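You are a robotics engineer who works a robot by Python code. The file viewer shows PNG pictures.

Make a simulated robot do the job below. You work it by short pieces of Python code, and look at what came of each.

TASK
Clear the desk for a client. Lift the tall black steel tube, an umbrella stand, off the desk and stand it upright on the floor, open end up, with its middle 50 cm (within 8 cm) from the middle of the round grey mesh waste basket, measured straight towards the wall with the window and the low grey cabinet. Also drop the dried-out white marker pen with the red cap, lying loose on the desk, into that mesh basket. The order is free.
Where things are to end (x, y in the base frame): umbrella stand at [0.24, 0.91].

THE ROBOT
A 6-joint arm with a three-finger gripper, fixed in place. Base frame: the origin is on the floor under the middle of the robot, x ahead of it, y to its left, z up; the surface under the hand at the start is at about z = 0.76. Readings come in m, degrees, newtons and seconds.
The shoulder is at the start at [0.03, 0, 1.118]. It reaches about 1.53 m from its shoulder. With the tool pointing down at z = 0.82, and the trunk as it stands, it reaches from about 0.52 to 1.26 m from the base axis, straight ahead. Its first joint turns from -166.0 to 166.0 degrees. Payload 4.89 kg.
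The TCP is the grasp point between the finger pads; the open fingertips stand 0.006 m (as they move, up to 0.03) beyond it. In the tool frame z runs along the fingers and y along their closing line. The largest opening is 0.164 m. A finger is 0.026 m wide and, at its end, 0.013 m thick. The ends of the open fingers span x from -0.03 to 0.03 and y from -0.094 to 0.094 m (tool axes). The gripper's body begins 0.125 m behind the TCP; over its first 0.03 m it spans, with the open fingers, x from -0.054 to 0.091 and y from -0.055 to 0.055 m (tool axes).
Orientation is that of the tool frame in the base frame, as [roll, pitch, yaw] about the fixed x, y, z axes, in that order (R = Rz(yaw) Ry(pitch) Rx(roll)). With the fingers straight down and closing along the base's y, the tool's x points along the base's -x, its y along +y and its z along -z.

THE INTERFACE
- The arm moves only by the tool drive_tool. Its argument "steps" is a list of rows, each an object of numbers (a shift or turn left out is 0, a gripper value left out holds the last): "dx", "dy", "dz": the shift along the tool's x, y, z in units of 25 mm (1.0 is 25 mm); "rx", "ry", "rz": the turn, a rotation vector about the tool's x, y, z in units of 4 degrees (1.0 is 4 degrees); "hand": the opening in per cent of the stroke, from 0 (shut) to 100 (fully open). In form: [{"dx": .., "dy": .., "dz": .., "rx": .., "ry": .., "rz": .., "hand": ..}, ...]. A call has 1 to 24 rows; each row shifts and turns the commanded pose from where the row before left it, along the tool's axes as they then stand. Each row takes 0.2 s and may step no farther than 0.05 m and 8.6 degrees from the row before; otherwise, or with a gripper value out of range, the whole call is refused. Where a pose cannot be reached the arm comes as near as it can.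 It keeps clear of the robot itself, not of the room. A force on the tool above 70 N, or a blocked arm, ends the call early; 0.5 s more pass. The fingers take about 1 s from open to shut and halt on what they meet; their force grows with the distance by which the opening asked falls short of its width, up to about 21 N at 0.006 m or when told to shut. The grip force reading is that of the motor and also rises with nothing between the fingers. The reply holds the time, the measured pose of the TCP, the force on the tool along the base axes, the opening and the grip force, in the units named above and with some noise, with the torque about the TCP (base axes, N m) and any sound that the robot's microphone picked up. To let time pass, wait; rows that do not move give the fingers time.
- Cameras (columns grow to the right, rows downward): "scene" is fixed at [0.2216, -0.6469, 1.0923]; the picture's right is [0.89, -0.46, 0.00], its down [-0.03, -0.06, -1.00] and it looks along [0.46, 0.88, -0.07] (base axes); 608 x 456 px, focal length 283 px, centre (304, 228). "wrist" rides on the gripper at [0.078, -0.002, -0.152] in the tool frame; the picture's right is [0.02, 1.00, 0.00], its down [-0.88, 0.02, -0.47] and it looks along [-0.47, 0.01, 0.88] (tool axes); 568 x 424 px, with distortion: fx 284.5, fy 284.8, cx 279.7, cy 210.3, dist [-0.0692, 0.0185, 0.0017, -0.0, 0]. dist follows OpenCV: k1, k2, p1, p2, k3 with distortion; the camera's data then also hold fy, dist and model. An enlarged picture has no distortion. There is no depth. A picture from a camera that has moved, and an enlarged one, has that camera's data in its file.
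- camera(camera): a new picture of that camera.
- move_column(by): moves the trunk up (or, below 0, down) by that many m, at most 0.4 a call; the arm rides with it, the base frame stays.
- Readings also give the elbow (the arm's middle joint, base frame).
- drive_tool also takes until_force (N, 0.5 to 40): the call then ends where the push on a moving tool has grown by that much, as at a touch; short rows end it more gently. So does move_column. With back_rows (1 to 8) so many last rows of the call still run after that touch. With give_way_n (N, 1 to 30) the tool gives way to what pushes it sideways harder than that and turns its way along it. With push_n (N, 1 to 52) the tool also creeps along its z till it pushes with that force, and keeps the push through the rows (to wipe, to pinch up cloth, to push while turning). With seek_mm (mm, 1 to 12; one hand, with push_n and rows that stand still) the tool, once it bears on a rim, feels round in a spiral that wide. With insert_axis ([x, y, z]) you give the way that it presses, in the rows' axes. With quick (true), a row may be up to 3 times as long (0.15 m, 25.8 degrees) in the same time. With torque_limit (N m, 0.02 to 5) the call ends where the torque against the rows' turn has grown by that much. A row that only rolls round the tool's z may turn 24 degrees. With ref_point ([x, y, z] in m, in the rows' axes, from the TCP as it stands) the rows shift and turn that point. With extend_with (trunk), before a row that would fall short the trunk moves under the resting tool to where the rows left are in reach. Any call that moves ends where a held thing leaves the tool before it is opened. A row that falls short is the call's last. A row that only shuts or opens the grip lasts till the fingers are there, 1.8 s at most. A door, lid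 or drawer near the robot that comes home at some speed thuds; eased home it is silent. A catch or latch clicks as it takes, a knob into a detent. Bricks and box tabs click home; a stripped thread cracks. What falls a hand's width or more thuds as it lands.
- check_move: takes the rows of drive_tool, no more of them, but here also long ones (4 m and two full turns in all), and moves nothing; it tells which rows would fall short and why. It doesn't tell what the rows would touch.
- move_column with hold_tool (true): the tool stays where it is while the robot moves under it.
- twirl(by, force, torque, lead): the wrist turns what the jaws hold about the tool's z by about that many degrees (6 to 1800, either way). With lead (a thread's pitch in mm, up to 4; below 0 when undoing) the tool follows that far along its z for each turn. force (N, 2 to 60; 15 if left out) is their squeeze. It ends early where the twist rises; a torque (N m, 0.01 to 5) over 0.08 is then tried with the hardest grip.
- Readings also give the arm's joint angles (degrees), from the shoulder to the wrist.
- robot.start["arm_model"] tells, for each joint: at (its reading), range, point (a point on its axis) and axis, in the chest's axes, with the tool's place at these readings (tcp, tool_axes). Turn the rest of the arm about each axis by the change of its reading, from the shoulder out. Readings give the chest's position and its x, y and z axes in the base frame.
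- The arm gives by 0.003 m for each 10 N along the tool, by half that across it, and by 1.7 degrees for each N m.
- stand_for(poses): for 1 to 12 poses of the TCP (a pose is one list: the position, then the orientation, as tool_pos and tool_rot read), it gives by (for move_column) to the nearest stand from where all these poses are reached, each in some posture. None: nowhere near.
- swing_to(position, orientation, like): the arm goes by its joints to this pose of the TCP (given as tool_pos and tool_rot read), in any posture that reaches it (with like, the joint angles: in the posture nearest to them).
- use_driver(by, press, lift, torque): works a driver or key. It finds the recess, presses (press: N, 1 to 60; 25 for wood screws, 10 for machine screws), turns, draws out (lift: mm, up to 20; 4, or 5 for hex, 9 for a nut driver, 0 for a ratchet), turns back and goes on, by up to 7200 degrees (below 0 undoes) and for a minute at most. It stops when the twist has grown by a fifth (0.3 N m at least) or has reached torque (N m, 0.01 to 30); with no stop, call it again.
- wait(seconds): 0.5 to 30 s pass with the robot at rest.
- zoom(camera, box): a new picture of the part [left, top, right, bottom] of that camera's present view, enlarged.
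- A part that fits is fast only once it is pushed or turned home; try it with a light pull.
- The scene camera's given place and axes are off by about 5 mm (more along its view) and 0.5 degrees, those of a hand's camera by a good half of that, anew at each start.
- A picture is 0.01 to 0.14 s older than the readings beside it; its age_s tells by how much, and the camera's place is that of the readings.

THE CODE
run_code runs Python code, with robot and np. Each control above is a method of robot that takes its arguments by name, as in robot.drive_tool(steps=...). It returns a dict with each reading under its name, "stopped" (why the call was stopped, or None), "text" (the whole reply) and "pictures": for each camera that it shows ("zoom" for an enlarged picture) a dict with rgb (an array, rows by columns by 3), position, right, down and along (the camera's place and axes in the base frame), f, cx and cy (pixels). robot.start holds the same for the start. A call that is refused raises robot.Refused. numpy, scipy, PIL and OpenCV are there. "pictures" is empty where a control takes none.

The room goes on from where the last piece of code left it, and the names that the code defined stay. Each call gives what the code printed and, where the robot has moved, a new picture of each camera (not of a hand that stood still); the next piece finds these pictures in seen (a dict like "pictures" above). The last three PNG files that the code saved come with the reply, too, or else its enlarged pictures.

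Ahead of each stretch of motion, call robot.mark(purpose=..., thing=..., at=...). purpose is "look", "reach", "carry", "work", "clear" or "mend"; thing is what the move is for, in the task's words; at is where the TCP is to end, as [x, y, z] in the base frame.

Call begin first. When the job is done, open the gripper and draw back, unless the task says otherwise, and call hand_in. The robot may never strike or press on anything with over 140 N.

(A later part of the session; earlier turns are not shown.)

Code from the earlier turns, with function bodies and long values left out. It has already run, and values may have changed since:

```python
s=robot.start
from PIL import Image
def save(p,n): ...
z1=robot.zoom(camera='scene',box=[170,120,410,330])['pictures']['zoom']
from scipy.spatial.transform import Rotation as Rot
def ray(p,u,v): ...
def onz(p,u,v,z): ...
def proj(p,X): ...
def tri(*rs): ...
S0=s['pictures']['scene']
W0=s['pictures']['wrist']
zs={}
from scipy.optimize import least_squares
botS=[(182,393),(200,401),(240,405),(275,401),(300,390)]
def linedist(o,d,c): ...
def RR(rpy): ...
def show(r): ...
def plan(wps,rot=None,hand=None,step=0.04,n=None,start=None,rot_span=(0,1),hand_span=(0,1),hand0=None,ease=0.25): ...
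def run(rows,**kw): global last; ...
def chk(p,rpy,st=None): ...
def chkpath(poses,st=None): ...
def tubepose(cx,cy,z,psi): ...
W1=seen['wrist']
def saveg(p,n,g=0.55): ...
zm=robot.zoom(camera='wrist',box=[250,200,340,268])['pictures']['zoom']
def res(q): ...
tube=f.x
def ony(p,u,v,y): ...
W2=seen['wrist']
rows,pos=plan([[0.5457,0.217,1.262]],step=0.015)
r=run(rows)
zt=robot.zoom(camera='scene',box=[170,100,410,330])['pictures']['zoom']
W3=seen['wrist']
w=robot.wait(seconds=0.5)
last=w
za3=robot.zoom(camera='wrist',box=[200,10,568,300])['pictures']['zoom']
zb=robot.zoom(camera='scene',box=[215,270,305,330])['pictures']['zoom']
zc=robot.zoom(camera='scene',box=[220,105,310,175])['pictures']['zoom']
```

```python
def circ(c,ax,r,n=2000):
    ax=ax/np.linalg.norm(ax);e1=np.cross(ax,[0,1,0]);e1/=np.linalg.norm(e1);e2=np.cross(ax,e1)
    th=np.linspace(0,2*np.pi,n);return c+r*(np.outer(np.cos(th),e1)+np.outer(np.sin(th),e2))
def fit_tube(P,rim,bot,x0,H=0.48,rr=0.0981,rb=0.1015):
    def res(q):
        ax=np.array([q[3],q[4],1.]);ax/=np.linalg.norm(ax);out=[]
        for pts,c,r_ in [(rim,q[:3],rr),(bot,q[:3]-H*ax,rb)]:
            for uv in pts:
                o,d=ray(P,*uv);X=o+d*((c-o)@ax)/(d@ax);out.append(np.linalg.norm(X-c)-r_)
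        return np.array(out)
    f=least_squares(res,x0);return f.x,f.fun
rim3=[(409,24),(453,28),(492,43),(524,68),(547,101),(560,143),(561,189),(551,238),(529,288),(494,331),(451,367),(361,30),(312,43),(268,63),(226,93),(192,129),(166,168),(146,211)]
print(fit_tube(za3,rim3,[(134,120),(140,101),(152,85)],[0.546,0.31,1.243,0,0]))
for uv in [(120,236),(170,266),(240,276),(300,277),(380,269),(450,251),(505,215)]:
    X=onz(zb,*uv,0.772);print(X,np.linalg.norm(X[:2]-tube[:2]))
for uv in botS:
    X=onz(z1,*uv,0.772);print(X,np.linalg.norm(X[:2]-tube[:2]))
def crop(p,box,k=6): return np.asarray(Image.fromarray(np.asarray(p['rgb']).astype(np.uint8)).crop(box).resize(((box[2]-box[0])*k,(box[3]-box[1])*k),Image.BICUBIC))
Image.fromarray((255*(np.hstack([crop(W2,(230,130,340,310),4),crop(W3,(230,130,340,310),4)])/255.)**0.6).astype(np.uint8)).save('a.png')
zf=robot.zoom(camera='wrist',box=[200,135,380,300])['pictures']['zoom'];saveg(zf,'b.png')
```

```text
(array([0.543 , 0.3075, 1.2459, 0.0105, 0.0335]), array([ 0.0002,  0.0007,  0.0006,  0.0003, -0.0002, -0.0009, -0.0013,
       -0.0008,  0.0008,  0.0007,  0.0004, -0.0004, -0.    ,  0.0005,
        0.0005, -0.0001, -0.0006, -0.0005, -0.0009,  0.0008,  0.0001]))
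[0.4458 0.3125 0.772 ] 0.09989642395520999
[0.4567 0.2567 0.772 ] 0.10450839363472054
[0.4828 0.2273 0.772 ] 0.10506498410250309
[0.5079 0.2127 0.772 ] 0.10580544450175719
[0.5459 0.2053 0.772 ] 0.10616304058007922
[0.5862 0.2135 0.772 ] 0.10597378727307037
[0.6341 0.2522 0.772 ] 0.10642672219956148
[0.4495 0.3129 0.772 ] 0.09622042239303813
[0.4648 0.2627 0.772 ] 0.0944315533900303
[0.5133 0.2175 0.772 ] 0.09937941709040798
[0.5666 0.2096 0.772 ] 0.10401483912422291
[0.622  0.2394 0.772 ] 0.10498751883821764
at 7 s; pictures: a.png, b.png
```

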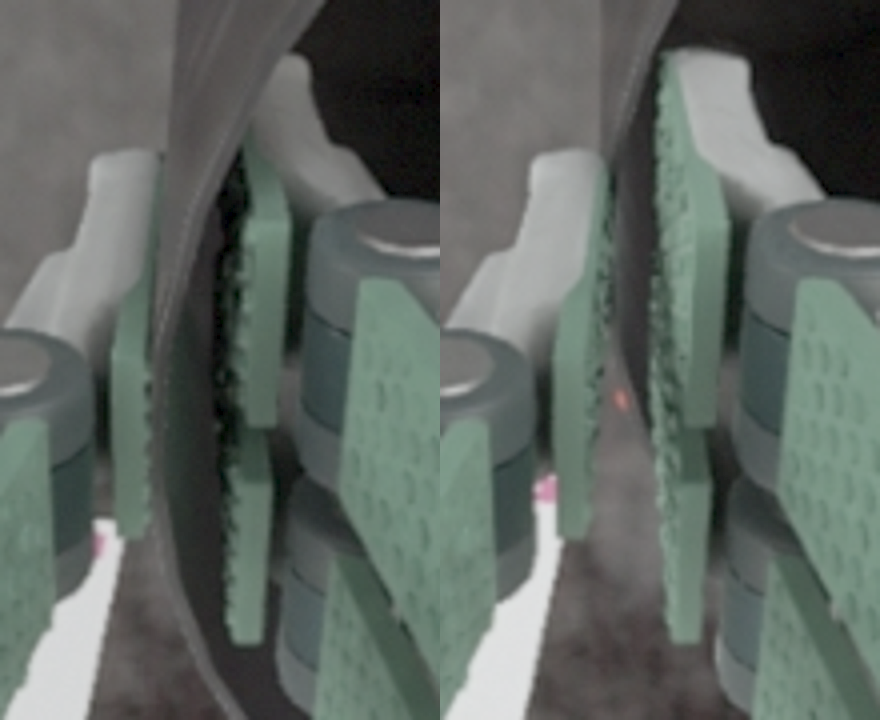

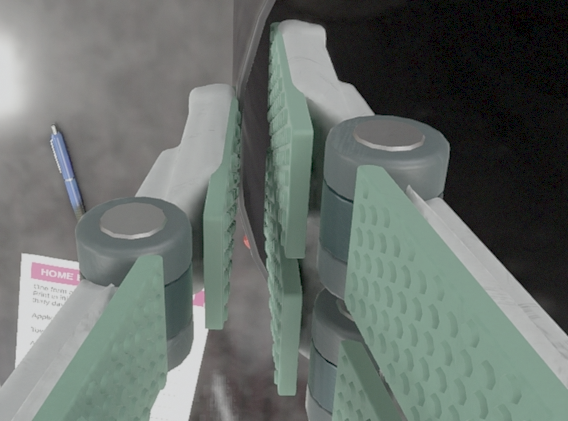

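```python
robot.mark(purpose='mend',thing='umbrella stand',at=[0.539,0.198,1.243])
rows,pos=plan([[0.539,0.198,1.2555],[0.539,0.198,1.243]],rot=[180,0,180],step=0.005)
r=run(rows,until_force=25);print(r['text'][:200])
w=robot.wait(seconds=0.5);show(w);print(w['mean force']);last=w
```

```text
{'stopped': "stopped in row 8: the force on the tool changed by as much as was asked; the commanded pose now lies on the row's line, as far along as the tool got", 'time': 9.1, 'tool_pos': [0.539, 0.2003, 1.2556], 'tool_rot': [-179.9, 0.4, -179.7], 'contact_force': [0.2, -0.3, -0.3], 'moment': [0.0, 0.05, 0.19], 'gripper_width': 0.0072, 'grip_force': 20.7, 'joint angles': [-21.5, -7.8, 0.0, 106.1, -0.2, 89.7, 21.3], 'elbow': [-0.0433, -0.0297, 1.706], 'chest position': [0.0004, 0.0004, 1.1176]}
time: 9.1
tool_pos: [0.539, 0.2003, 1.2556]
tool_rot: [-179.9, 0.4, -179.7]
contact_force: [0.2, -0.3, -0.3]
moment: [0.0, 0.05, 0.19]
gripper_width: 0.0072
grip_force: 20.7
joint angles: [-21.5, -7.8
{'stopped': None, 'time': 9.6, 'tool_pos': [0.539, 0.2003, 1.2556], 'tool_rot': [-179.9, 0.4, -179.7], 'contact_force': [-0.2, -1.3, 0.4], 'moment': [-0.03, -0.03, 0.19], 'gripper_width': 0.0072, 'grip_force': 21.0, 'joint angles': [-21.5, -7.8, 0.0, 106.1, -0.2, 89.7, 21.3], 'elbow': [-0.0433, -0.0297, 1.706], 'chest position': [0.0004, 0.0004, 1.1176]}
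[-0.33, -0.75, -0.22]
at 10 s; pictures: scene, wrist
```

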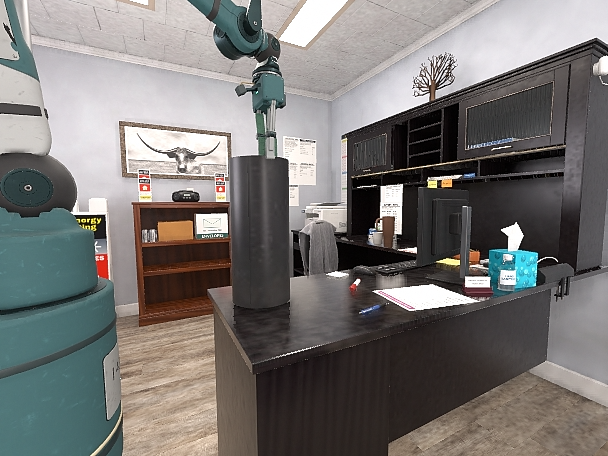

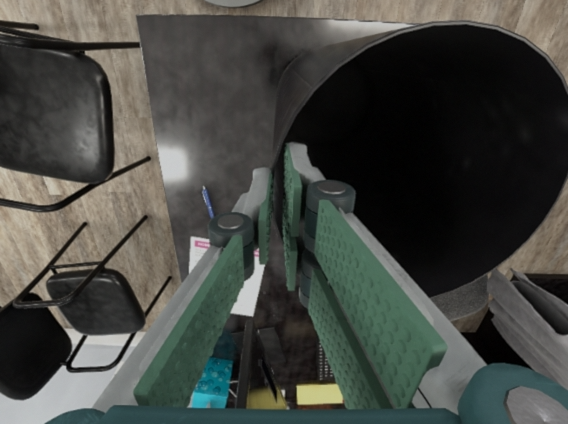

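```python
W4=seen['wrist']
za4=robot.zoom(camera='wrist',box=[200,10,568,300])['pictures']['zoom'];saveg(za4,'a.png')
from scipy.ndimage import map_coordinates
def rim_pts(P,c,ax,r,angs):
    # find the dark-inside to light-rim edge along radial lines
    g=np.asarray(P['rgb']).astype(float).mean(2)**0.5
    ax=np.array(ax,float);ax/=np.linalg.norm(ax);e1=np.cross([0,1,0],ax);e1/=np.linalg.norm(e1);e2=np.cross(ax,e1)
    out=[]
    for a in np.radians(angs):
        rs=np.linspace(r-0.012,r+0.008,120)
        uv=proj(P,c+np.outer(rs,np.cos(a)*e1+np.sin(a)*e2))
        if uv.min()<1 or uv[:,0].max()>g.shape[1]-2 or uv[:,1].max()>g.shape[0]-2: continue
        v=map_coordinates(g,uv[:,::-1].T,order=1);b=np.median(v[:25])
        i=np.argmax(v>b+2.2)
        if i>0: out.append(tuple(uv[i]))
    return out
angs=np.arange(40,250,10)
for P in (za3,za4):
    pts=rim_pts(P,np.array([0.543,0.3075,1.2459]) if P is za3 else np.array([0.538,0.294,1.2406]),[0,0,1],0.098,angs)
    def res(q): return np.array([np.linalg.norm(onz(P,*uv,q[2])[:2]-q[:2])-0.0972 for uv in pts])
    f=least_squares(res,[0.54,0.3,1.24],loss='soft_l1',f_scale=0.001);print(f.x,np.abs(f.fun).max(),len(pts))
```

```text
[0.542  0.3091 1.2399] 0.0008956549385324003 15
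[0.5386 0.2933 1.241 ] 0.00032050393259283605 13
at 10 s; pictures: a.png
```

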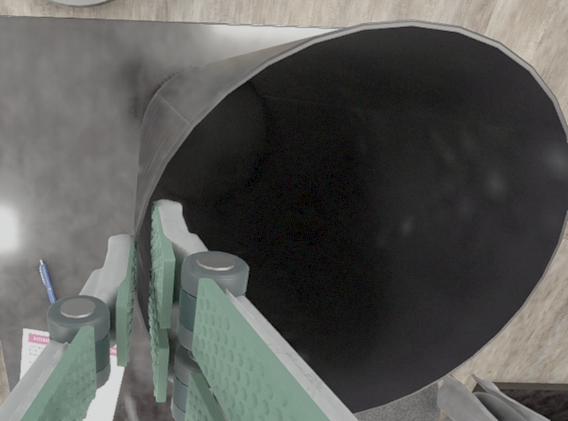

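```python
robot.mark(purpose='mend',thing='umbrella stand',at=[0.5378,0.1995,1.203])
rows,pos=plan([[0.5378,0.1995,1.203]],rot=[180,0,180],step=0.02)
r=run([{'hand':14}]+rows+[{'hand':0}])
W5=robot.camera(camera='wrist')['pictures']['wrist'];grip1=last
robot.mark(purpose='carry',thing='umbrella stand',at=[0.32,0.855,0.443])
rows,pos=plan([np.array(last['tool_pos'])+[0,0,0.016]],step=0.004)
r=run(rows);print(r['text'])
```

```text
{'stopped': None, 'time': 12.1, 'tool_pos': [0.5387, 0.1992, 1.2036], 'tool_rot': [179.6, 0.0, 179.8], 'contact_force': [0.0, 0.7, 0.1], 'moment': [0.01, -0.01, 0.05], 'gripper_width': 0.0072, 'grip_force': 21.0, 'joint angles': [-21.2, -6.0, 0.0, 112.2, 0.4, 89.8, 21.4], 'elbow': [-0.0283, -0.0215, 1.7067], 'chest position': [0.0004, 0.0005, 1.1177]}
{'stopped': None, 'time': 13.7, 'tool_pos': [0.539, 0.1995, 1.2155], 'tool_rot': [-178.1, 0.0, 179.6], 'contact_force': [-0.6, 0.5, -14.6], 'moment': [-1.2, -0.02, -0.01], 'gripper_width': 0.0075, 'grip_force': 20.5, 'joint angles': [-22.3, -6.0, 0.0, 110.8, -1.7, 90.7, 22.7], 'elbow': [-0.0233, -0.0248, 1.7054], 'chest position': [0.0008, 0.0006, 1.1176]}
time: 13.7
tool_pos: [0.539, 0.1995, 1.2155]
tool_rot: [-178.1, 0.0, 179.6]
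contact_force: [-0.6, 0.5, -14.6]
moment: [-1.2, -0.02, -0.01]
gripper_width: 0.0075
grip_force: 20.5
joint angles: [-22.3, -6.0, 0.0, 110.8, -1.7, 90.7, 22.7]
elbow: [-0.0233, -0.0248, 1.7054]
joints allow a turn about the tool's z of: [150.0, -190.0]
trunk travel left (down, up): [-0.165, 0.225]
chest position: [0.0008, 0.0006, 1.1176]
chest axes: [[1.0, 0.0, -0.0004], [0.0, 1.0, -0.0002], [0.0004, 0.0002, 1.0]]
at 14 s; pictures: scene, wrist
```

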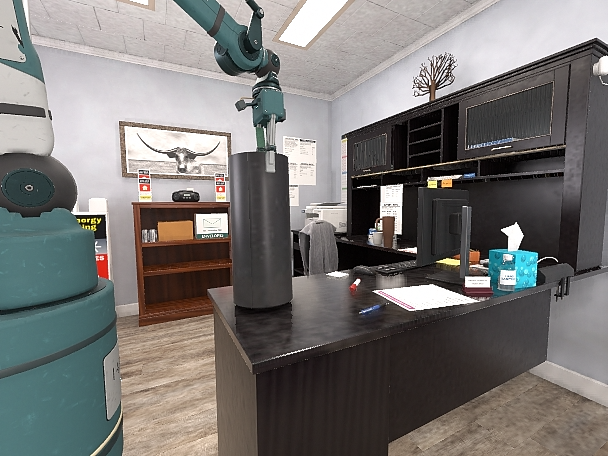

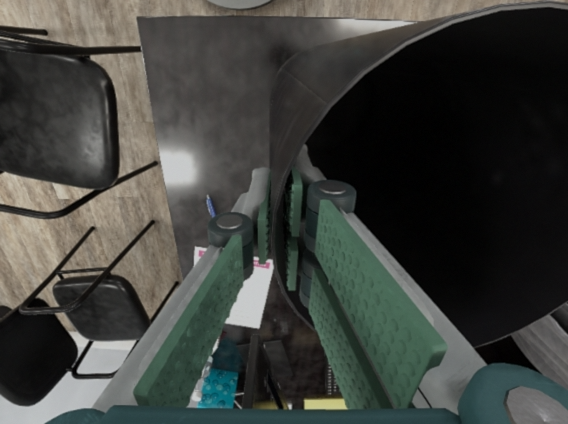

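```python
W6=seen['wrist']
rows,pos=plan([np.array(last['tool_pos'])+[0,0.005,0.035]],step=0.008)
r=run(rows)
W7=robot.camera(camera='wrist')['pictures']['wrist']
Image.fromarray((255*(np.hstack([crop(w_,(240,0,568,360),2) for w_ in (W5,W6,W7)])/255.)**0.6).astype(np.uint8)).save('a.png')
zt=robot.zoom(camera='scene',box=[170,100,410,330])['pictures']['zoom'];save(zt,'b.png')
def rimrow(P,cols=(340,380,420,460)):
    g=np.asarray(P['rgb']).astype(float).mean(2)**0.5;out=[]
    for c in cols:
        v=g[:150,c-1:c+2].mean(1)[::-1];b=np.median(v[:20]);i=np.argmax(v>b+2)
        out.append(round(149-(i-(v[i]-b-2)/(v[i]-v[i-1])),1))
    return out
for w_ in (W5,W6,W7): print(rimrow(w_))
```

```text
{'stopped': None, 'time': 15.7, 'tool_pos': [0.537, 0.2021, 1.255], 'tool_rot': [-179.9, -0.8, 179.6], 'contact_force': [-0.5, 0.2, -15.2], 'moment': [-1.19, 0.43, 0.07], 'gripper_width': 0.0088, 'grip_force': 20.7, 'joint angles': [-21.5, -7.2, 0.0, 106.3, 0.3, 90.8, 22.0], 'elbow': [-0.0387, -0.0257, 1.7049], 'chest position': [0.0008, 0.0005, 1.1176]}
[np.float64(96.4), np.float64(62.7), np.float64(38.9), np.float64(21.9)]
[np.float64(99.0), np.float64(64.4), np.float64(39.9), np.float64(25.5)]
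[np.float64(99.8), np.float64(64.9), np.float64(40.0), np.float64(22.9)]
at 16 s; pictures: scene, wrist, a.png, b.png
```

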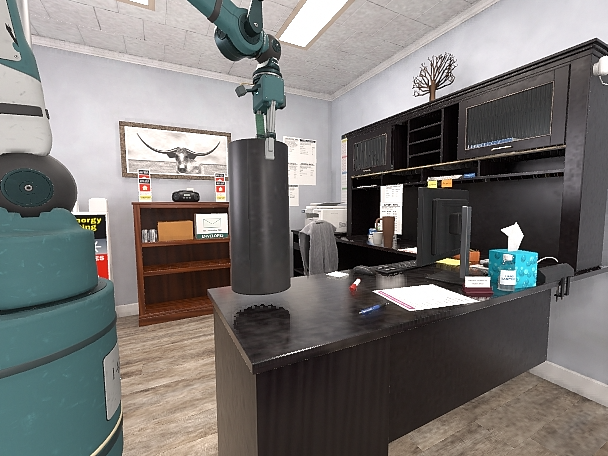

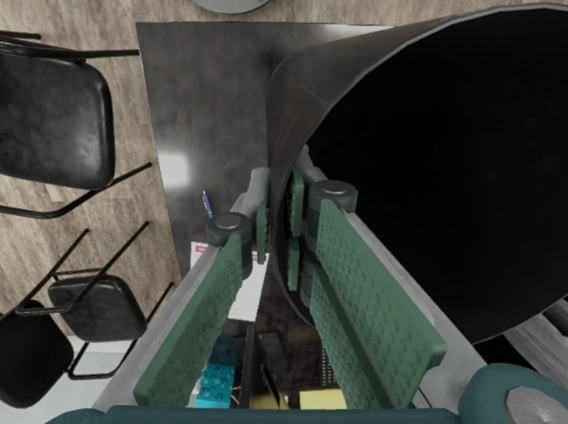

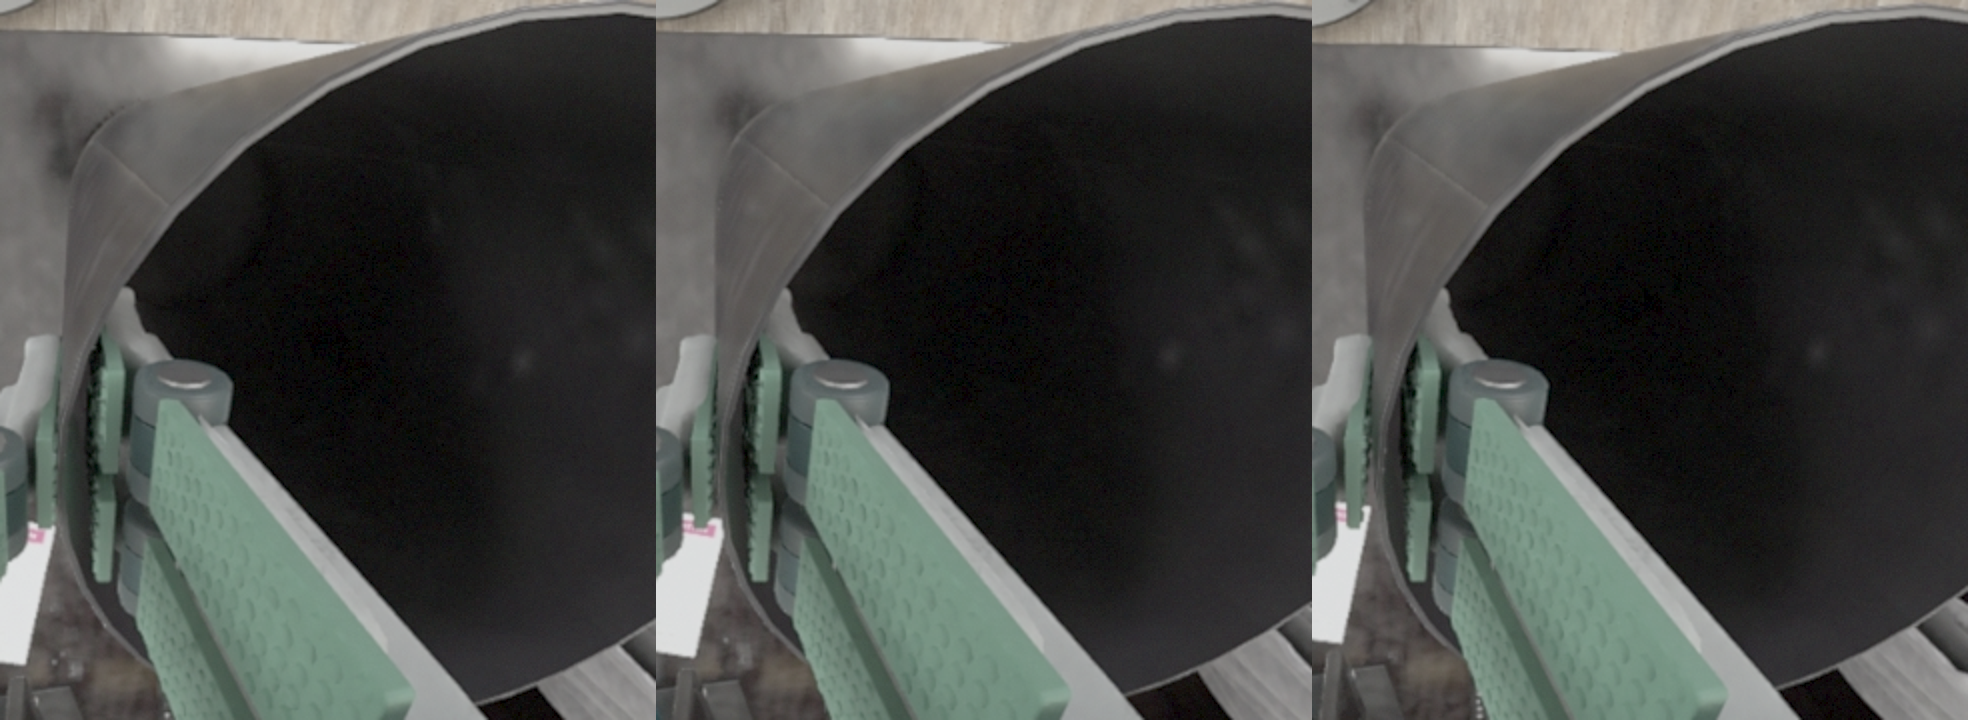

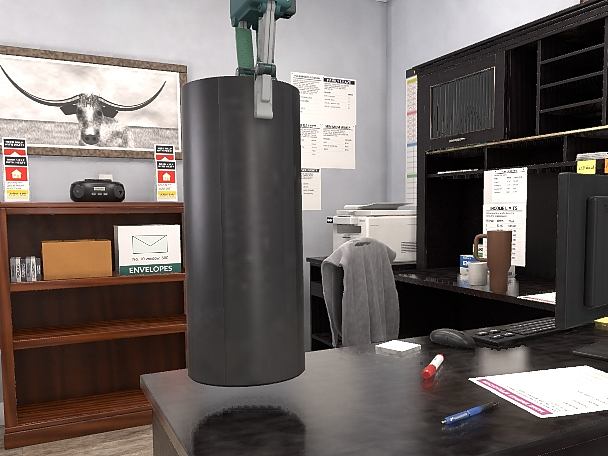

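```python
print(rimrow(robot.camera(camera='wrist')['pictures']['wrist']))
def Rt(psi,tilt): return Rot.from_euler('z',psi,degrees=True)*Rot.from_euler('x',-tilt,degrees=True)*RR([180,0,180])
rows,pos=plan([[0.55,0.33,1.30],[0.57,0.5,1.295],[0.572,0.64,1.27]],rot=Rt(22,6),n=24,ease=0.35,rot_span=(0,0.8))
t=robot.check_move(steps=rows)['text'];print(t)
if t.startswith('every'):
    robot.mark(purpose='carry',thing='umbrella stand',at=[0.32,0.855,0.443])
    r=run(rows)
    W8=robot.camera(camera='wrist')['pictures']['wrist'];print(rimrow(W8))
```

```text
[np.float64(99.8), np.float64(64.9), np.float64(39.9), np.float64(22.9)]
every row is in reach
{'stopped': None, 'time': 21.3, 'tool_pos': [0.5749, 0.6412, 1.273], 'tool_rot': [-174.1, 1.0, -158.2], 'contact_force': [2.3, 0.1, -17.2], 'moment': [-0.84, -1.04, -0.01], 'gripper_width': 0.0074, 'grip_force': 20.9, 'joint angles': [-51.6, 21.1, 0.0, 100.8, -5.7, 92.0, 29.7], 'elbow': [0.1639, 0.1671, 1.6728], 'chest position': [0.0008, 0.0009, 1.1176]}
[np.float64(97.2), np.float64(64.1), np.float64(58.4), np.float64(22.9)]
at 21 s; pictures: scene, wrist
```

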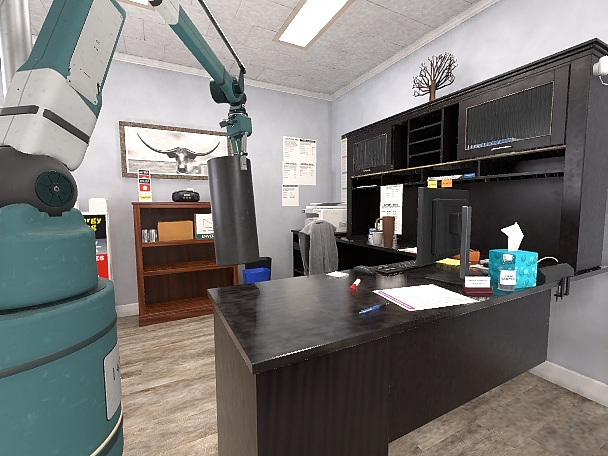

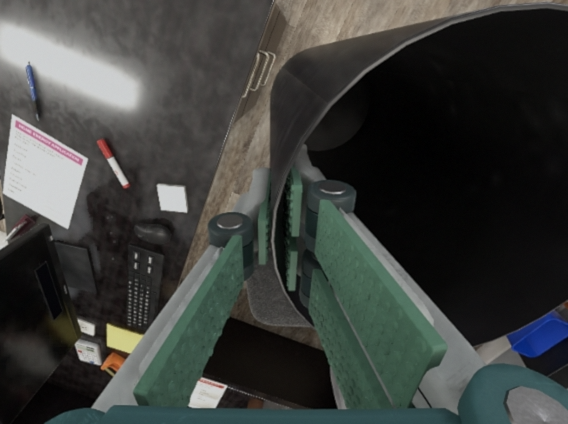

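```python
W8=seen['wrist']
zm2=robot.zoom(camera='wrist',box=[60,120,170,205])['pictures']['zoom'];save(zm2,'a.png')
for i in range(2):
    w=robot.wait(seconds=0.5);show(w);print(w['mean force']);last=w
print(rimrow(robot.camera(camera='wrist')['pictures']['wrist']))
rows,pos=plan([[0.56,0.77,1.2],[0.49,0.82,1.0],[0.40,0.84,0.86]],rot=Rt(45,6),n=24,ease=0.35)
print(robot.check_move(steps=rows)['text'])
```

```text
{'stopped': None, 'time': 21.8, 'tool_pos': [0.5749, 0.6421, 1.2741], 'tool_rot': [-174.5, 0.2, -158.1], 'contact_force': [0.1, 1.5, -16.7], 'moment': [-0.8, -0.46, 0.09], 'gripper_width': 0.0074, 'grip_force': 21.0, 'joint angles': [-51.4, 21.3, 0.0, 100.6, -4.9, 92.5, 29.5], 'elbow': [0.1617, 0.1678, 1.6704], 'chest position': [0.0007, 0.0014, 1.1188]}
[-0.48, 0.19, -15.57]
{'stopped': None, 'time': 22.3, 'tool_pos': [0.5751, 0.642, 1.2738], 'tool_rot': [-174.7, -0.1, -158.1], 'contact_force': [1.8, 1.5, -16.5], 'moment': [-0.84, -0.21, 0.06], 'gripper_width': 0.0074, 'grip_force': 20.7, 'joint angles': [-51.3, 21.4, 0.0, 100.5, -4.6, 92.7, 29.3], 'elbow': [0.1652, 0.1703, 1.667], 'chest position': [0.0008, 0.0014, 1.1188]}
[0.01, -0.13, -15.88]
[np.float64(97.1), np.float64(63.9), np.float64(59.5), np.float64(22.9)]
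every row is in reach
at 22 s; pictures: scene, wrist, a.png
```

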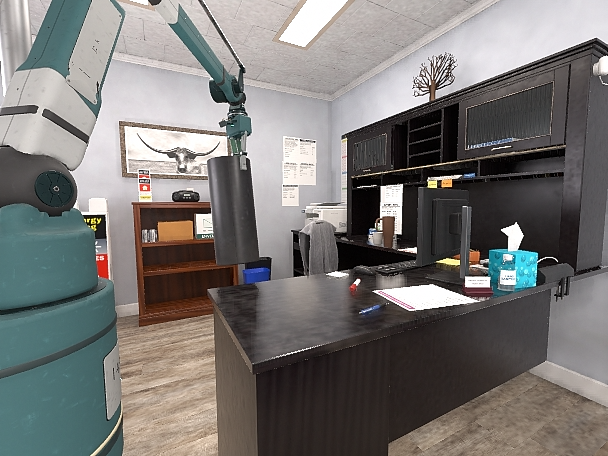

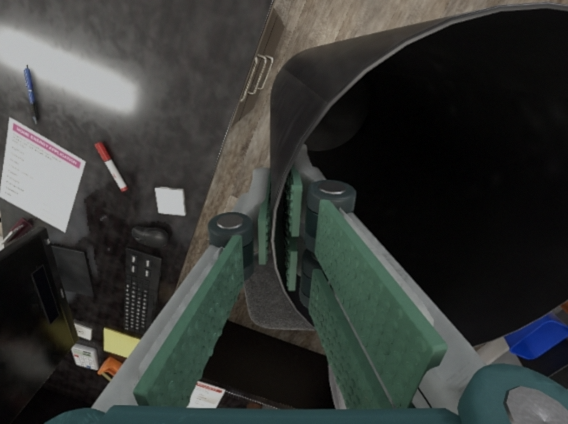

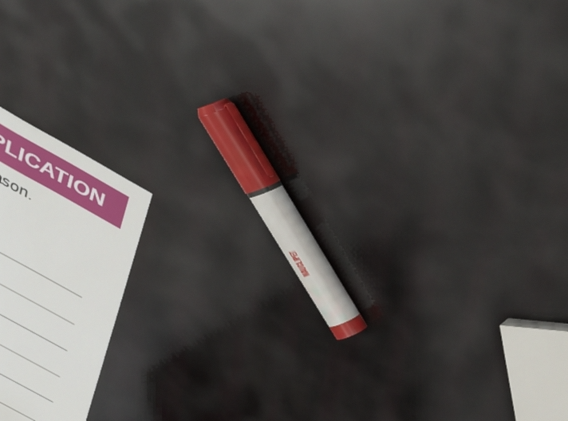

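```python
rows,pos=plan([[0.555,0.775,1.2],[0.48,0.825,0.98],[0.33,0.853,0.82],[0.32,0.856,0.70]],rot=Rt(55,6),n=24,ease=0.3)
t=robot.check_move(steps=rows)['text'];print(t,np.linalg.norm(np.diff(pos,axis=0),axis=1).max())
if t.startswith('every'):
    robot.mark(purpose='carry',thing='umbrella stand',at=[0.317,0.856,0.443])
    r=run(rows)
    W9=robot.camera(camera='wrist')['pictures']['wrist'];print(rimrow(W9))
```

```text
every row is in reach 0.04193505596247919
{'stopped': None, 'time': 27.6, 'tool_pos': [0.3299, 0.8525, 0.6963], 'tool_rot': [-173.0, -0.2, -125.1], 'contact_force': [-0.9, -0.6, -14.4], 'moment': [-1.28, 0.04, 0.0], 'gripper_width': 0.0072, 'grip_force': 20.5, 'joint angles': [-72.8, 57.4, 0.0, 144.8, -6.6, 92.3, 17.8], 'elbow': [0.1763, 0.4766, 1.4361], 'chest position': [0.0005, 0.0012, 1.1188]}
[np.float64(96.8), np.float64(63.2), np.float64(39.0), np.float64(22.3)]
at 28 s; pictures: scene, wrist
```

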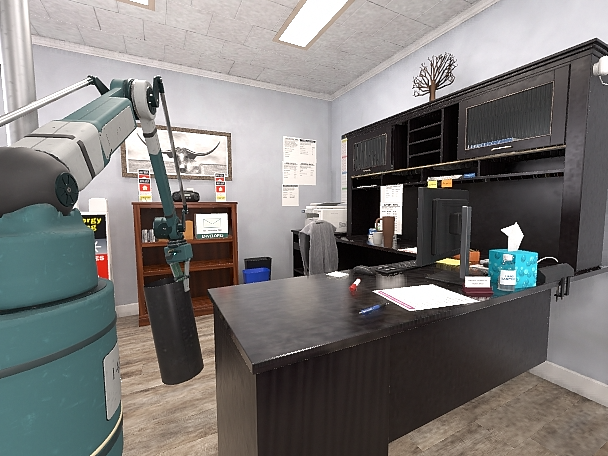

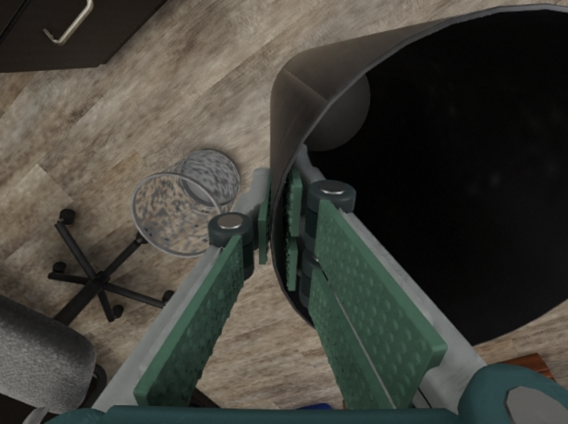

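```python
zk=robot.zoom(camera='wrist',box=[105,140,265,260]);print(zk['text'][:300]);zk=zk['pictures']['zoom'];save(zk,'a.png')
print({a:b for a,b in zk.items() if a!='rgb'})
```

```text
3.42 times; it has an f, cx and cy of its own
{'position': array([0.272 , 0.801 , 0.8457]), 'right': array([-0.8256,  0.5506, -0.1234]), 'down': array([0.4425, 0.7674, 0.4639]), 'along': array([ 0.3501,  0.3283, -0.8773]), 'f': 972.1, 'cx': 616.3, 'cy': 247.7, 'age_s': 0.035}
at 28 s; pictures: a.png
```

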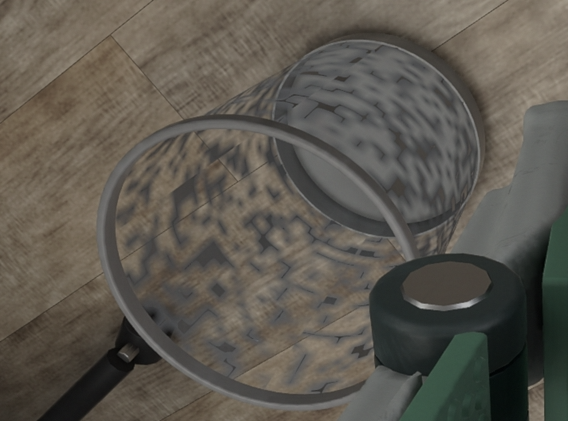

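```python
brim=[(105,225),(110,185),(135,152),(175,130),(220,121),(270,127),(320,147),(365,180),(397,222),(112,275),(140,322),(185,365),(240,392),(300,402),(345,396)]
bbot=[(372,34),(410,40),(445,60),(472,95),(484,135),(335,40)]
brim0=[(262,200),(300,190),(340,187),(390,201),(428,236),(443,280)]
def res(q):
    return np.array([np.linalg.norm(onz(zk,*uv,q[4])[:2]-q[:2])-q[3] for uv in brim]+[np.linalg.norm(onz(zk,*uv,0)[:2]-q[:2])-q[2] for uv in bbot]+[np.linalg.norm(onz(zk,*uv,0.02)[:2]-q[:2])-q[2]-0.002 for uv in [(271,125),(285,175),(330,218),(385,236)]])
f=least_squares(res,[0.74,0.91,0.11,0.14,0.3]);print(f.x,np.abs(f.fun).max());bk=f.x
print([round(np.linalg.norm(onz(zs['a'],*uv,bk[4])[:2]-bk[:2])-bk[3],4) for uv in brim0])
print([round(np.linalg.norm(onz(zs['a'],*uv,0)[:2]-bk[:2])-bk[2],4) for uv in [(165,120),(215,129)]])
print(tri(ray(zm,176,115),ray(zm2,213,105)),tri(ray(zm,356,304),ray(zm2,352,331)),tri(ray(zm,103,235),ray(zm2,152,194)))
```

```text
[0.7373 0.9025 0.1002 0.1159 0.2708] 0.002884528598237705
[np.float64(0.0026), np.float64(0.0019), np.float64(0.0025), np.float64(0.0025), np.float64(0.0033), np.float64(0.0052)]
[np.float64(0.0013), np.float64(0.0028)]
(array([0.8734, 0.2102, 0.7655]), [np.float64(0.004171536576439283), np.float64(0.0041715365764389825)]) (array([0.9743, 0.2998, 0.7688]), [np.float64(0.003169819892673564), np.float64(0.0031698198926736238)]) (array([0.9454, 0.1763, 0.7579]), [np.float64(0.0044104029485111775), np.float64(0.004410402948510984)])
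at 28 s; pictures: none, as the robot has not moved
```

```python
R_t0=RR(s['tool_rot']);Rc_t=R_t0.inv().as_matrix()@np.stack([W0['right'],W0['down'],W0['along']],1);pc_t=R_t0.inv().apply(W0['position']-np.array(s['tool_pos']))
def tool_from_cam(P):
    R=Rot.from_matrix(np.stack([P['right'],P['down'],P['along']],1)@Rc_t.T)
    return dict(last,tool_pos=P['position']-R.apply(pc_t),tool_rot=R.as_euler('xyz',degrees=True))
cur=tool_from_cam(robot.camera(camera='wrist')['pictures']['wrist']);print(cur['tool_pos'],cur['tool_rot'],tool_from_cam(zk)['tool_pos'],tool_from_cam(zk)['tool_rot'])
rows,pos=plan([[0.318,0.856,0.472]],rot=Rt(55,0),n=14,ease=0.45,start=cur)
t=robot.check_move(steps=rows+[{'dz':1.6}])['text'];print(t)
if t.startswith('every'):
    robot.mark(purpose='carry',thing='umbrella stand',at=[0.317,0.856,0.443])
    r=run(rows)
    W10=robot.camera(camera='wrist')['pictures']['wrist'];print(rimrow(W10))
    zt=robot.zoom(camera='scene',box=[80,290,290,450])['pictures']['zoom'];save(zt,'b.png')
```

```text
[0.3299 0.8529 0.6953] [-172.9282   -0.1495 -125.141 ] [0.3299 0.8529 0.6953] [-172.9282   -0.1495 -125.141 ]
every row is in reach
{'stopped': None, 'time': 31.0, 'tool_pos': [0.3185, 0.8595, 0.4727], 'tool_rot': [-179.7, -0.8, -124.9], 'contact_force': [-1.4, -2.0, -14.6], 'moment': [-1.24, -0.6, 0.18], 'gripper_width': 0.0103, 'grip_force': 21.3, 'joint angles': [-71.5, 75.7, 0.0, 154.6, -0.2, 90.8, 16.4], 'elbow': [0.2129, 0.5436, 1.2636], 'chest position': [0.0005, 0.0013, 1.1188]}
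[np.float64(136.5), np.float64(64.4), np.float64(39.5), np.float64(23.1)]
at 31 s; pictures: scene, wrist, b.png
```

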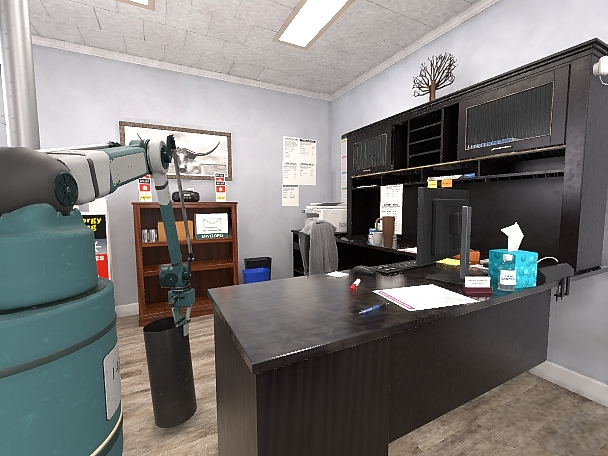

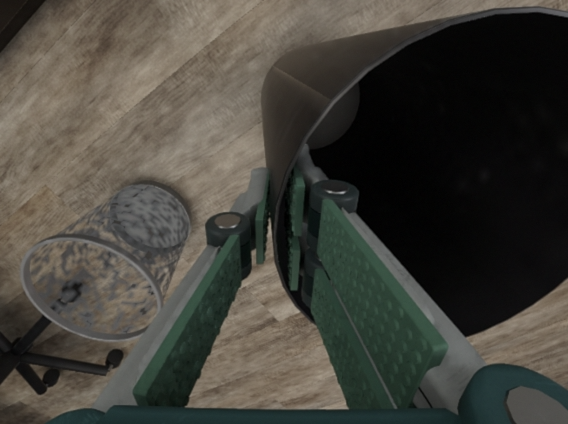

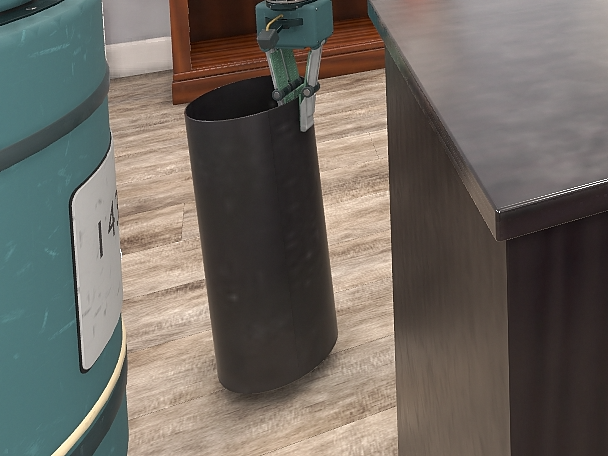

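```python
cur=tool_from_cam(robot.camera(camera='wrist')['pictures']['wrist']);print(cur['tool_pos'],cur['tool_rot'])
A=[0.310,0.862,0.4525];B=[0.326,0.851,0.4425]
r1,_=plan([A],n=6,start=cur)
r2,_=plan([B],n=6,start=dict(cur,tool_pos=A))
robot.mark(purpose='carry',thing='umbrella stand',at=B)
r=run(r1+r2,until_force=22)
zt=robot.zoom(camera='scene',box=[80,290,290,450])['pictures']['zoom'];save(zt,'b.png')
```

```text
[0.3174 0.857  0.4722] [-179.6262   -0.7106 -125.0448]
{'stopped': "stopped in row 6: the force on the tool changed by as much as was asked; the commanded pose now lies on the row's line, as far along as the tool got", 'time': 32.8, 'tool_pos': [0.3154, 0.8614, 0.4605], 'tool_rot': [-179.8, 1.1, -125.0], 'contact_force': [1.3, 0.1, -11.8], 'moment': [-0.42, -1.02, -0.06], 'gripper_width': 0.0103, 'grip_force': 20.4, 'joint angles': [-71.9, 76.4, 0.0, 155.6, -0.5, 88.9, 16.9], 'elbow': [0.2085, 0.5475, 1.2572], 'chest position': [0.0003, 0.0011, 1.1187]}
at 33 s; pictures: scene, wrist, b.png
```

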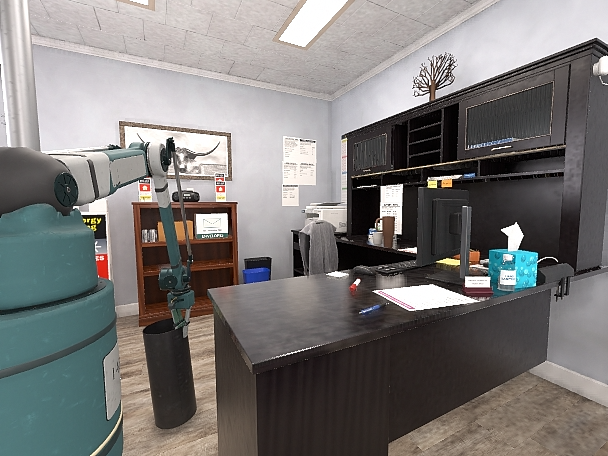

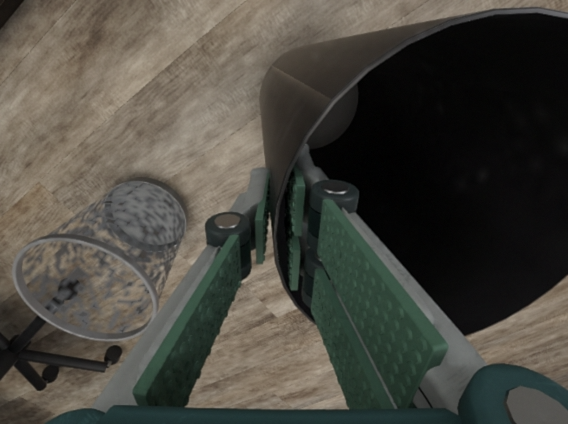

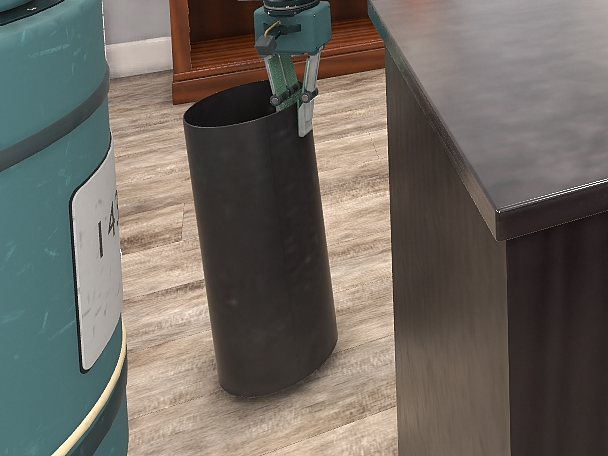

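```python
zq=robot.zoom(camera='wrist',box=[230,20,430,170])['pictures']['zoom'];saveg(zq,'a.png')
W11=robot.camera(camera='wrist')['pictures']['wrist'];cur=tool_from_cam(W11);print(cur['tool_pos'],cur['tool_rot'])
Image.fromarray((255*(np.hstack([crop(w_,(250,30,380,160),5) for w_ in (W5,W9,W11)])/255.)**0.6).astype(np.uint8)).save('b.png')
```

```text
[0.315  0.8623 0.4613] [-179.9405    1.1517 -125.2338]
at 33 s; pictures: a.png, b.png
```

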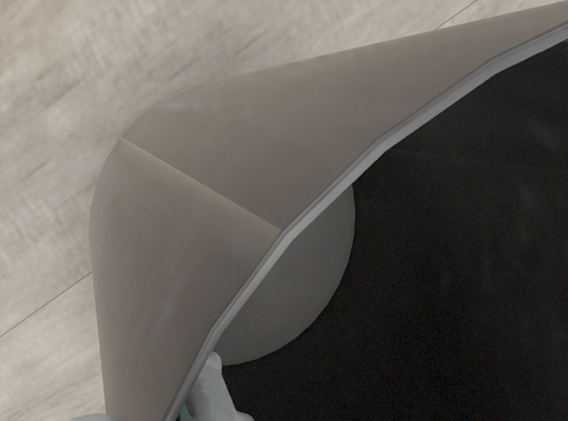

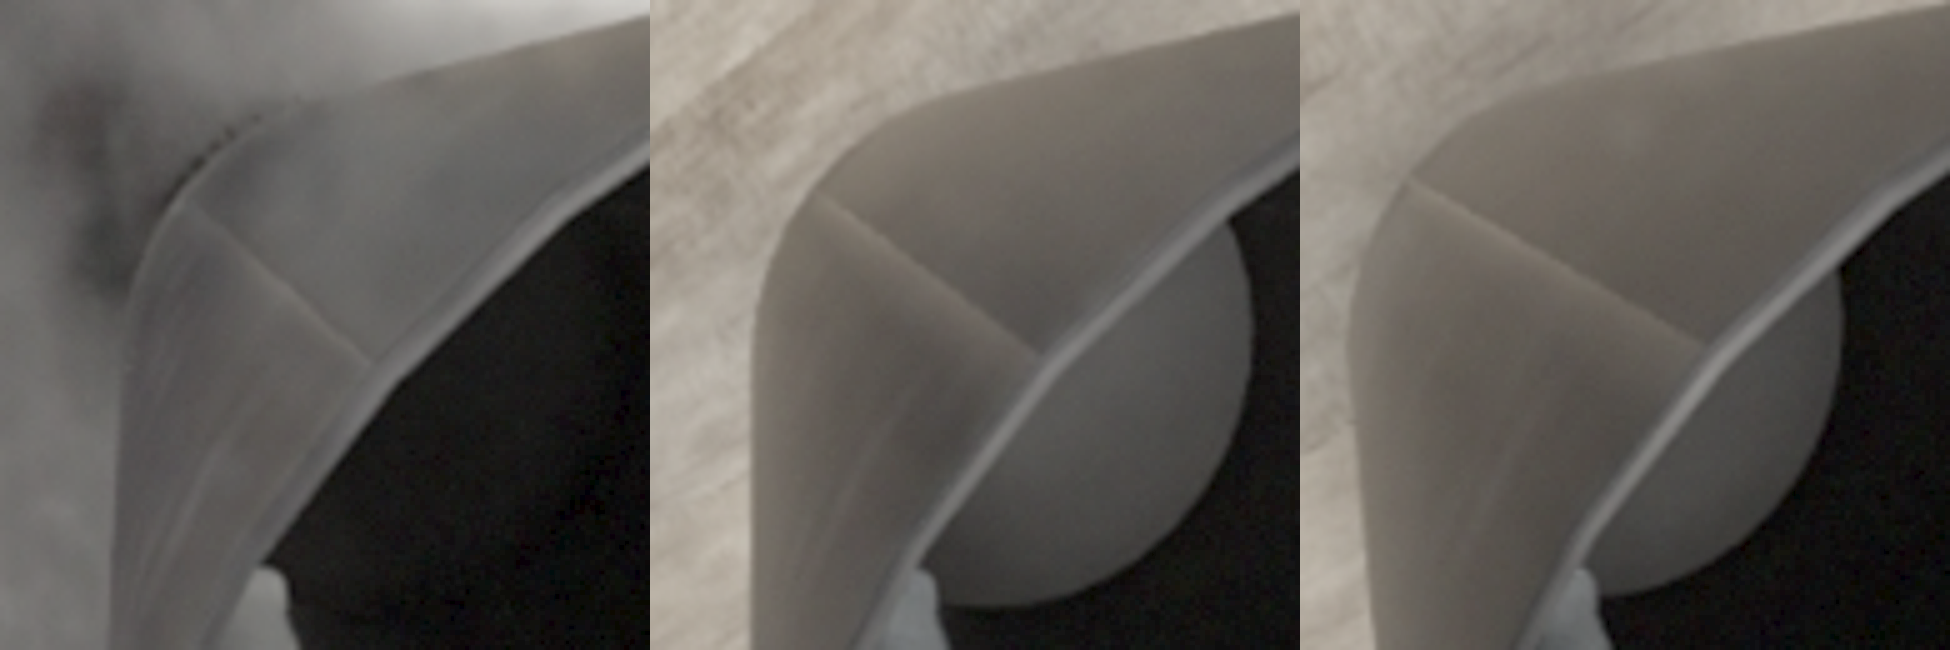

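```python
outer=[(90,215),(98,178),(120,139),(155,106),(185,90)];inner=[(353,188),(355,225),(345,270),(318,316),(275,350),(225,364)]
def res(q): return np.array([np.linalg.norm(onz(zq,*uv,0.018)[:2]-q[:2])-0.101 for uv in outer]+[np.linalg.norm(onz(zq,*uv,0.01)[:2]-q[:2])-0.097 for uv in inner])
f=least_squares(res,[0.25,0.9]);print(f.x,f.fun)
a=np.radians(55);B=np.r_[f.x+0.094*np.array([np.sin(a),-np.cos(a)]),0.4425];print(B,B-cur['tool_pos'])
if np.linalg.norm(B-cur['tool_pos'])<0.05:
    rows,_=plan([cur['tool_pos']+[0.002,-0.001,-0.006],B],rot=Rt(55,0),n=8,start=cur)
    robot.mark(purpose='carry',thing='umbrella stand',at=[float(x) for x in B])
    r=run(rows+[{'dz':0},{'dz':0}]);print(r.get('mean force'))
    zt=robot.zoom(camera='scene',box=[80,290,290,450])['pictures']['zoom'];save(zt,'b.png')
```

```text
[0.2688 0.9021] [ 0.0003  0.001   0.0005 -0.0001 -0.0002  0.0011  0.0004 -0.0002 -0.0001
  0.0003  0.0007]
[0.3458 0.8482 0.4425] [ 0.0308 -0.0141 -0.0188]
{'stopped': None, 'time': 34.8, 'tool_pos': [0.3448, 0.8477, 0.4485], 'tool_rot': [178.8, 0.0, -124.7], 'contact_force': [5.0, -3.0, 2.9], 'moment': [-0.11, -0.43, -0.04], 'gripper_width': 0.0071, 'grip_force': 19.8, 'joint angles': [-69.2, 77.7, 0.0, 155.9, 1.1, 89.7, 14.0], 'elbow': [0.2354, 0.5401, 1.2441], 'chest position': [-0.0001, -0.0002, 1.1184]}
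[4.51, -2.8, 2.48]
at 35 s; pictures: scene, wrist, b.png
```

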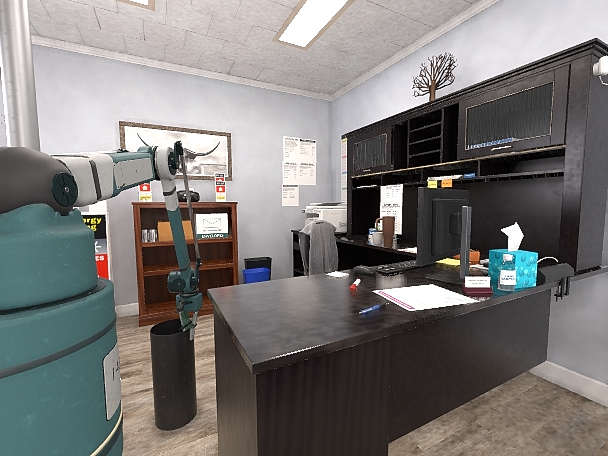

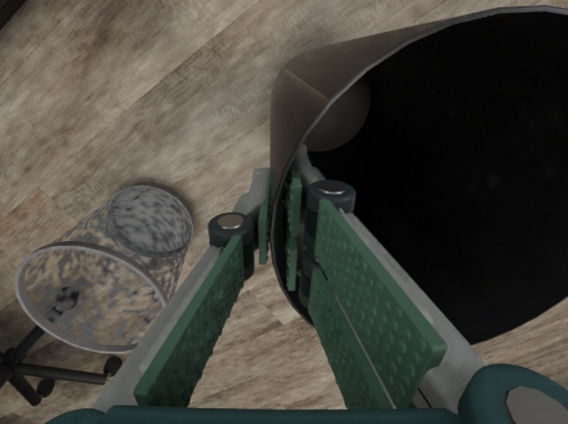

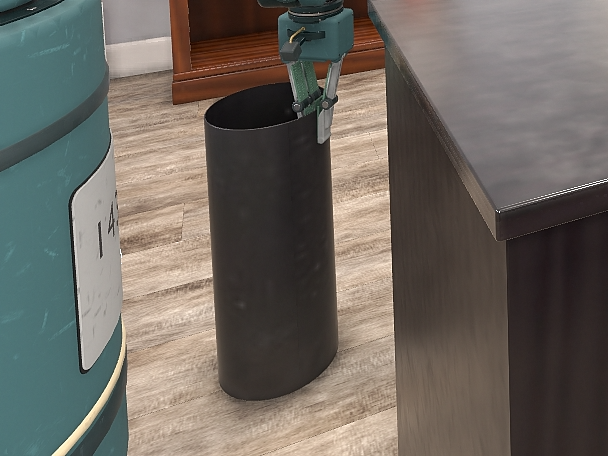

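```python
print('chair',onz(W9,97,283,0.1),tri(ray(S0,303,232),ray(W1,500,265)),onz(W9,95,360,0.48),onz(W9,0,300,0.48))
robot.mark(purpose='clear',thing='umbrella stand',at=[0.347,0.846,0.58])
rows,_=plan([[0.347,0.846,0.58]],rot=Rt(55,0),step=0.035)
r=run([{'hand':10},{'hand':15},{'hand':21},{'hand':28}]+rows)
zt=robot.zoom(camera='scene',box=[80,290,290,450])['pictures']['zoom'];save(zt,'b.png')
```

```text
chair [1.3919 0.9837 0.1   ] (array([0.9067, 0.7344, 0.9547]), [np.float64(0.02794785816077212), np.float64(0.0279478581607718)]) [1.0501 1.0548 0.48  ] [1.1048 0.8069 0.48  ]
{'stopped': None, 'time': 39.2, 'tool_pos': [0.3462, 0.849, 0.5733], 'tool_rot': [-179.4, -0.7, -124.9], 'contact_force': [0.2, -0.2, -0.5], 'moment': [-0.04, 0.01, -0.01], 'gripper_width': 0.0456, 'grip_force': 0.0, 'joint angles': [-69.8, 67.0, 0.0, 151.0, -0.5, 90.9, 14.6], 'elbow': [0.2192, 0.5111, 1.3488], 'chest position': [-0.0001, 0.0, 1.1183]}
at 39 s; pictures: scene, wrist, b.png
```

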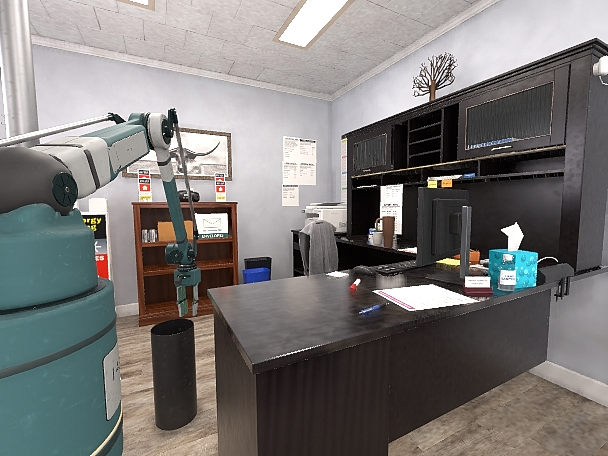

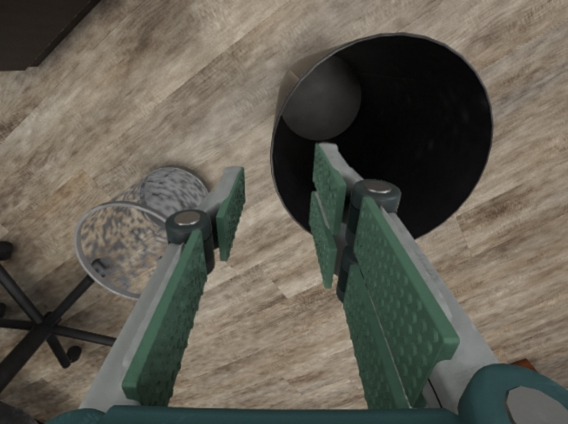

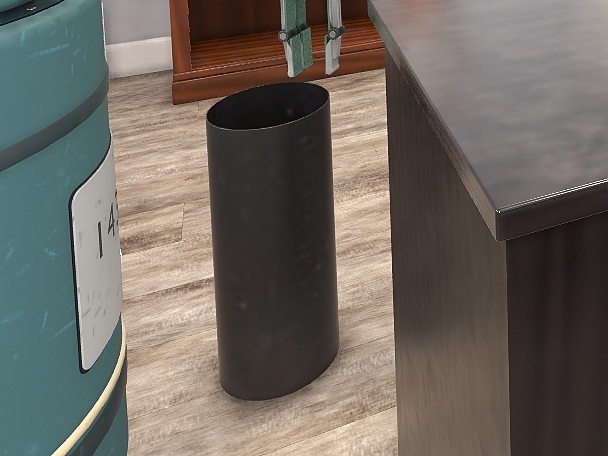

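```python
W12=seen['wrist']
pts=[(400,34),(440,43),(475,72),(492,120),(485,165),(460,208),(430,231),(360,39),(325,57),(295,88),(277,125),(272,160),(281,200)]
def res(q): return np.array([np.linalg.norm(onz(W12,*uv,q[2])[:2]-q[:2])-0.0985 for uv in pts])
f=least_squares(res,[0.26,0.9,0.48]);print('tube',f.x,np.abs(f.fun).max(),np.linalg.norm(f.x[:2]-bk[:2]),np.linalg.norm(f.x[:2]-[0.24,0.91]))
cur=tool_from_cam(robot.camera(camera='wrist')['pictures']['wrist'])
rows,pos=plan([[0.47,0.81,0.78],[0.68,0.62,0.98],[0.90,0.28,0.98],[0.921,0.255,0.875]],rot=Rt(41,0),n=24,ease=0.19,start=cur)
t=robot.check_move(steps=rows)['text'];print(t,np.linalg.norm(np.diff(pos,axis=0),axis=1).max());print(pos[8:18])
if t.startswith('every') and np.linalg.norm(f.x[:2]-[0.24,0.91])<0.045:
    robot.mark(purpose='reach',thing='marker pen',at=[0.921,0.255,0.792])
    r=run(rows)
    zm3=robot.zoom(camera='wrist',box=[180,60,400,260])['pictures']['zoom'];save(zm3,'a.png')
    zs3=robot.zoom(camera='scene',box=[300,220,420,310])['pictures']['zoom'];save(zs3,'b.png')
```

```text
tube [0.272  0.9003 0.4797] 0.0010256984360945687 0.46533255670613155 0.03343965774091199
every row is in reach 0.05380729624119012
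[[0.5153 0.7634 0.8163]
 [0.5472 0.7389 0.852 ]
 [0.5796 0.7108 0.8844]
 [0.6125 0.6788 0.9124]
 [0.6456 0.6433 0.9356]
 [0.6785 0.6047 0.9537]
 [0.7107 0.5637 0.9668]
 [0.7421 0.5208 0.9752]
 [0.7725 0.4766 0.9794]
 [0.8019 0.4316 0.9797]]
Traceback (most recent call last):
  File "code29", line 11, in <module>
    r=run(rows)
  File "code4", line 40, in run
    last=robot.drive_tool(steps=rows[i:i+24],**kw)
Refused: row 5 steps farther than a row can; nothing moved
at 39 s; pictures: scene, wrist
```

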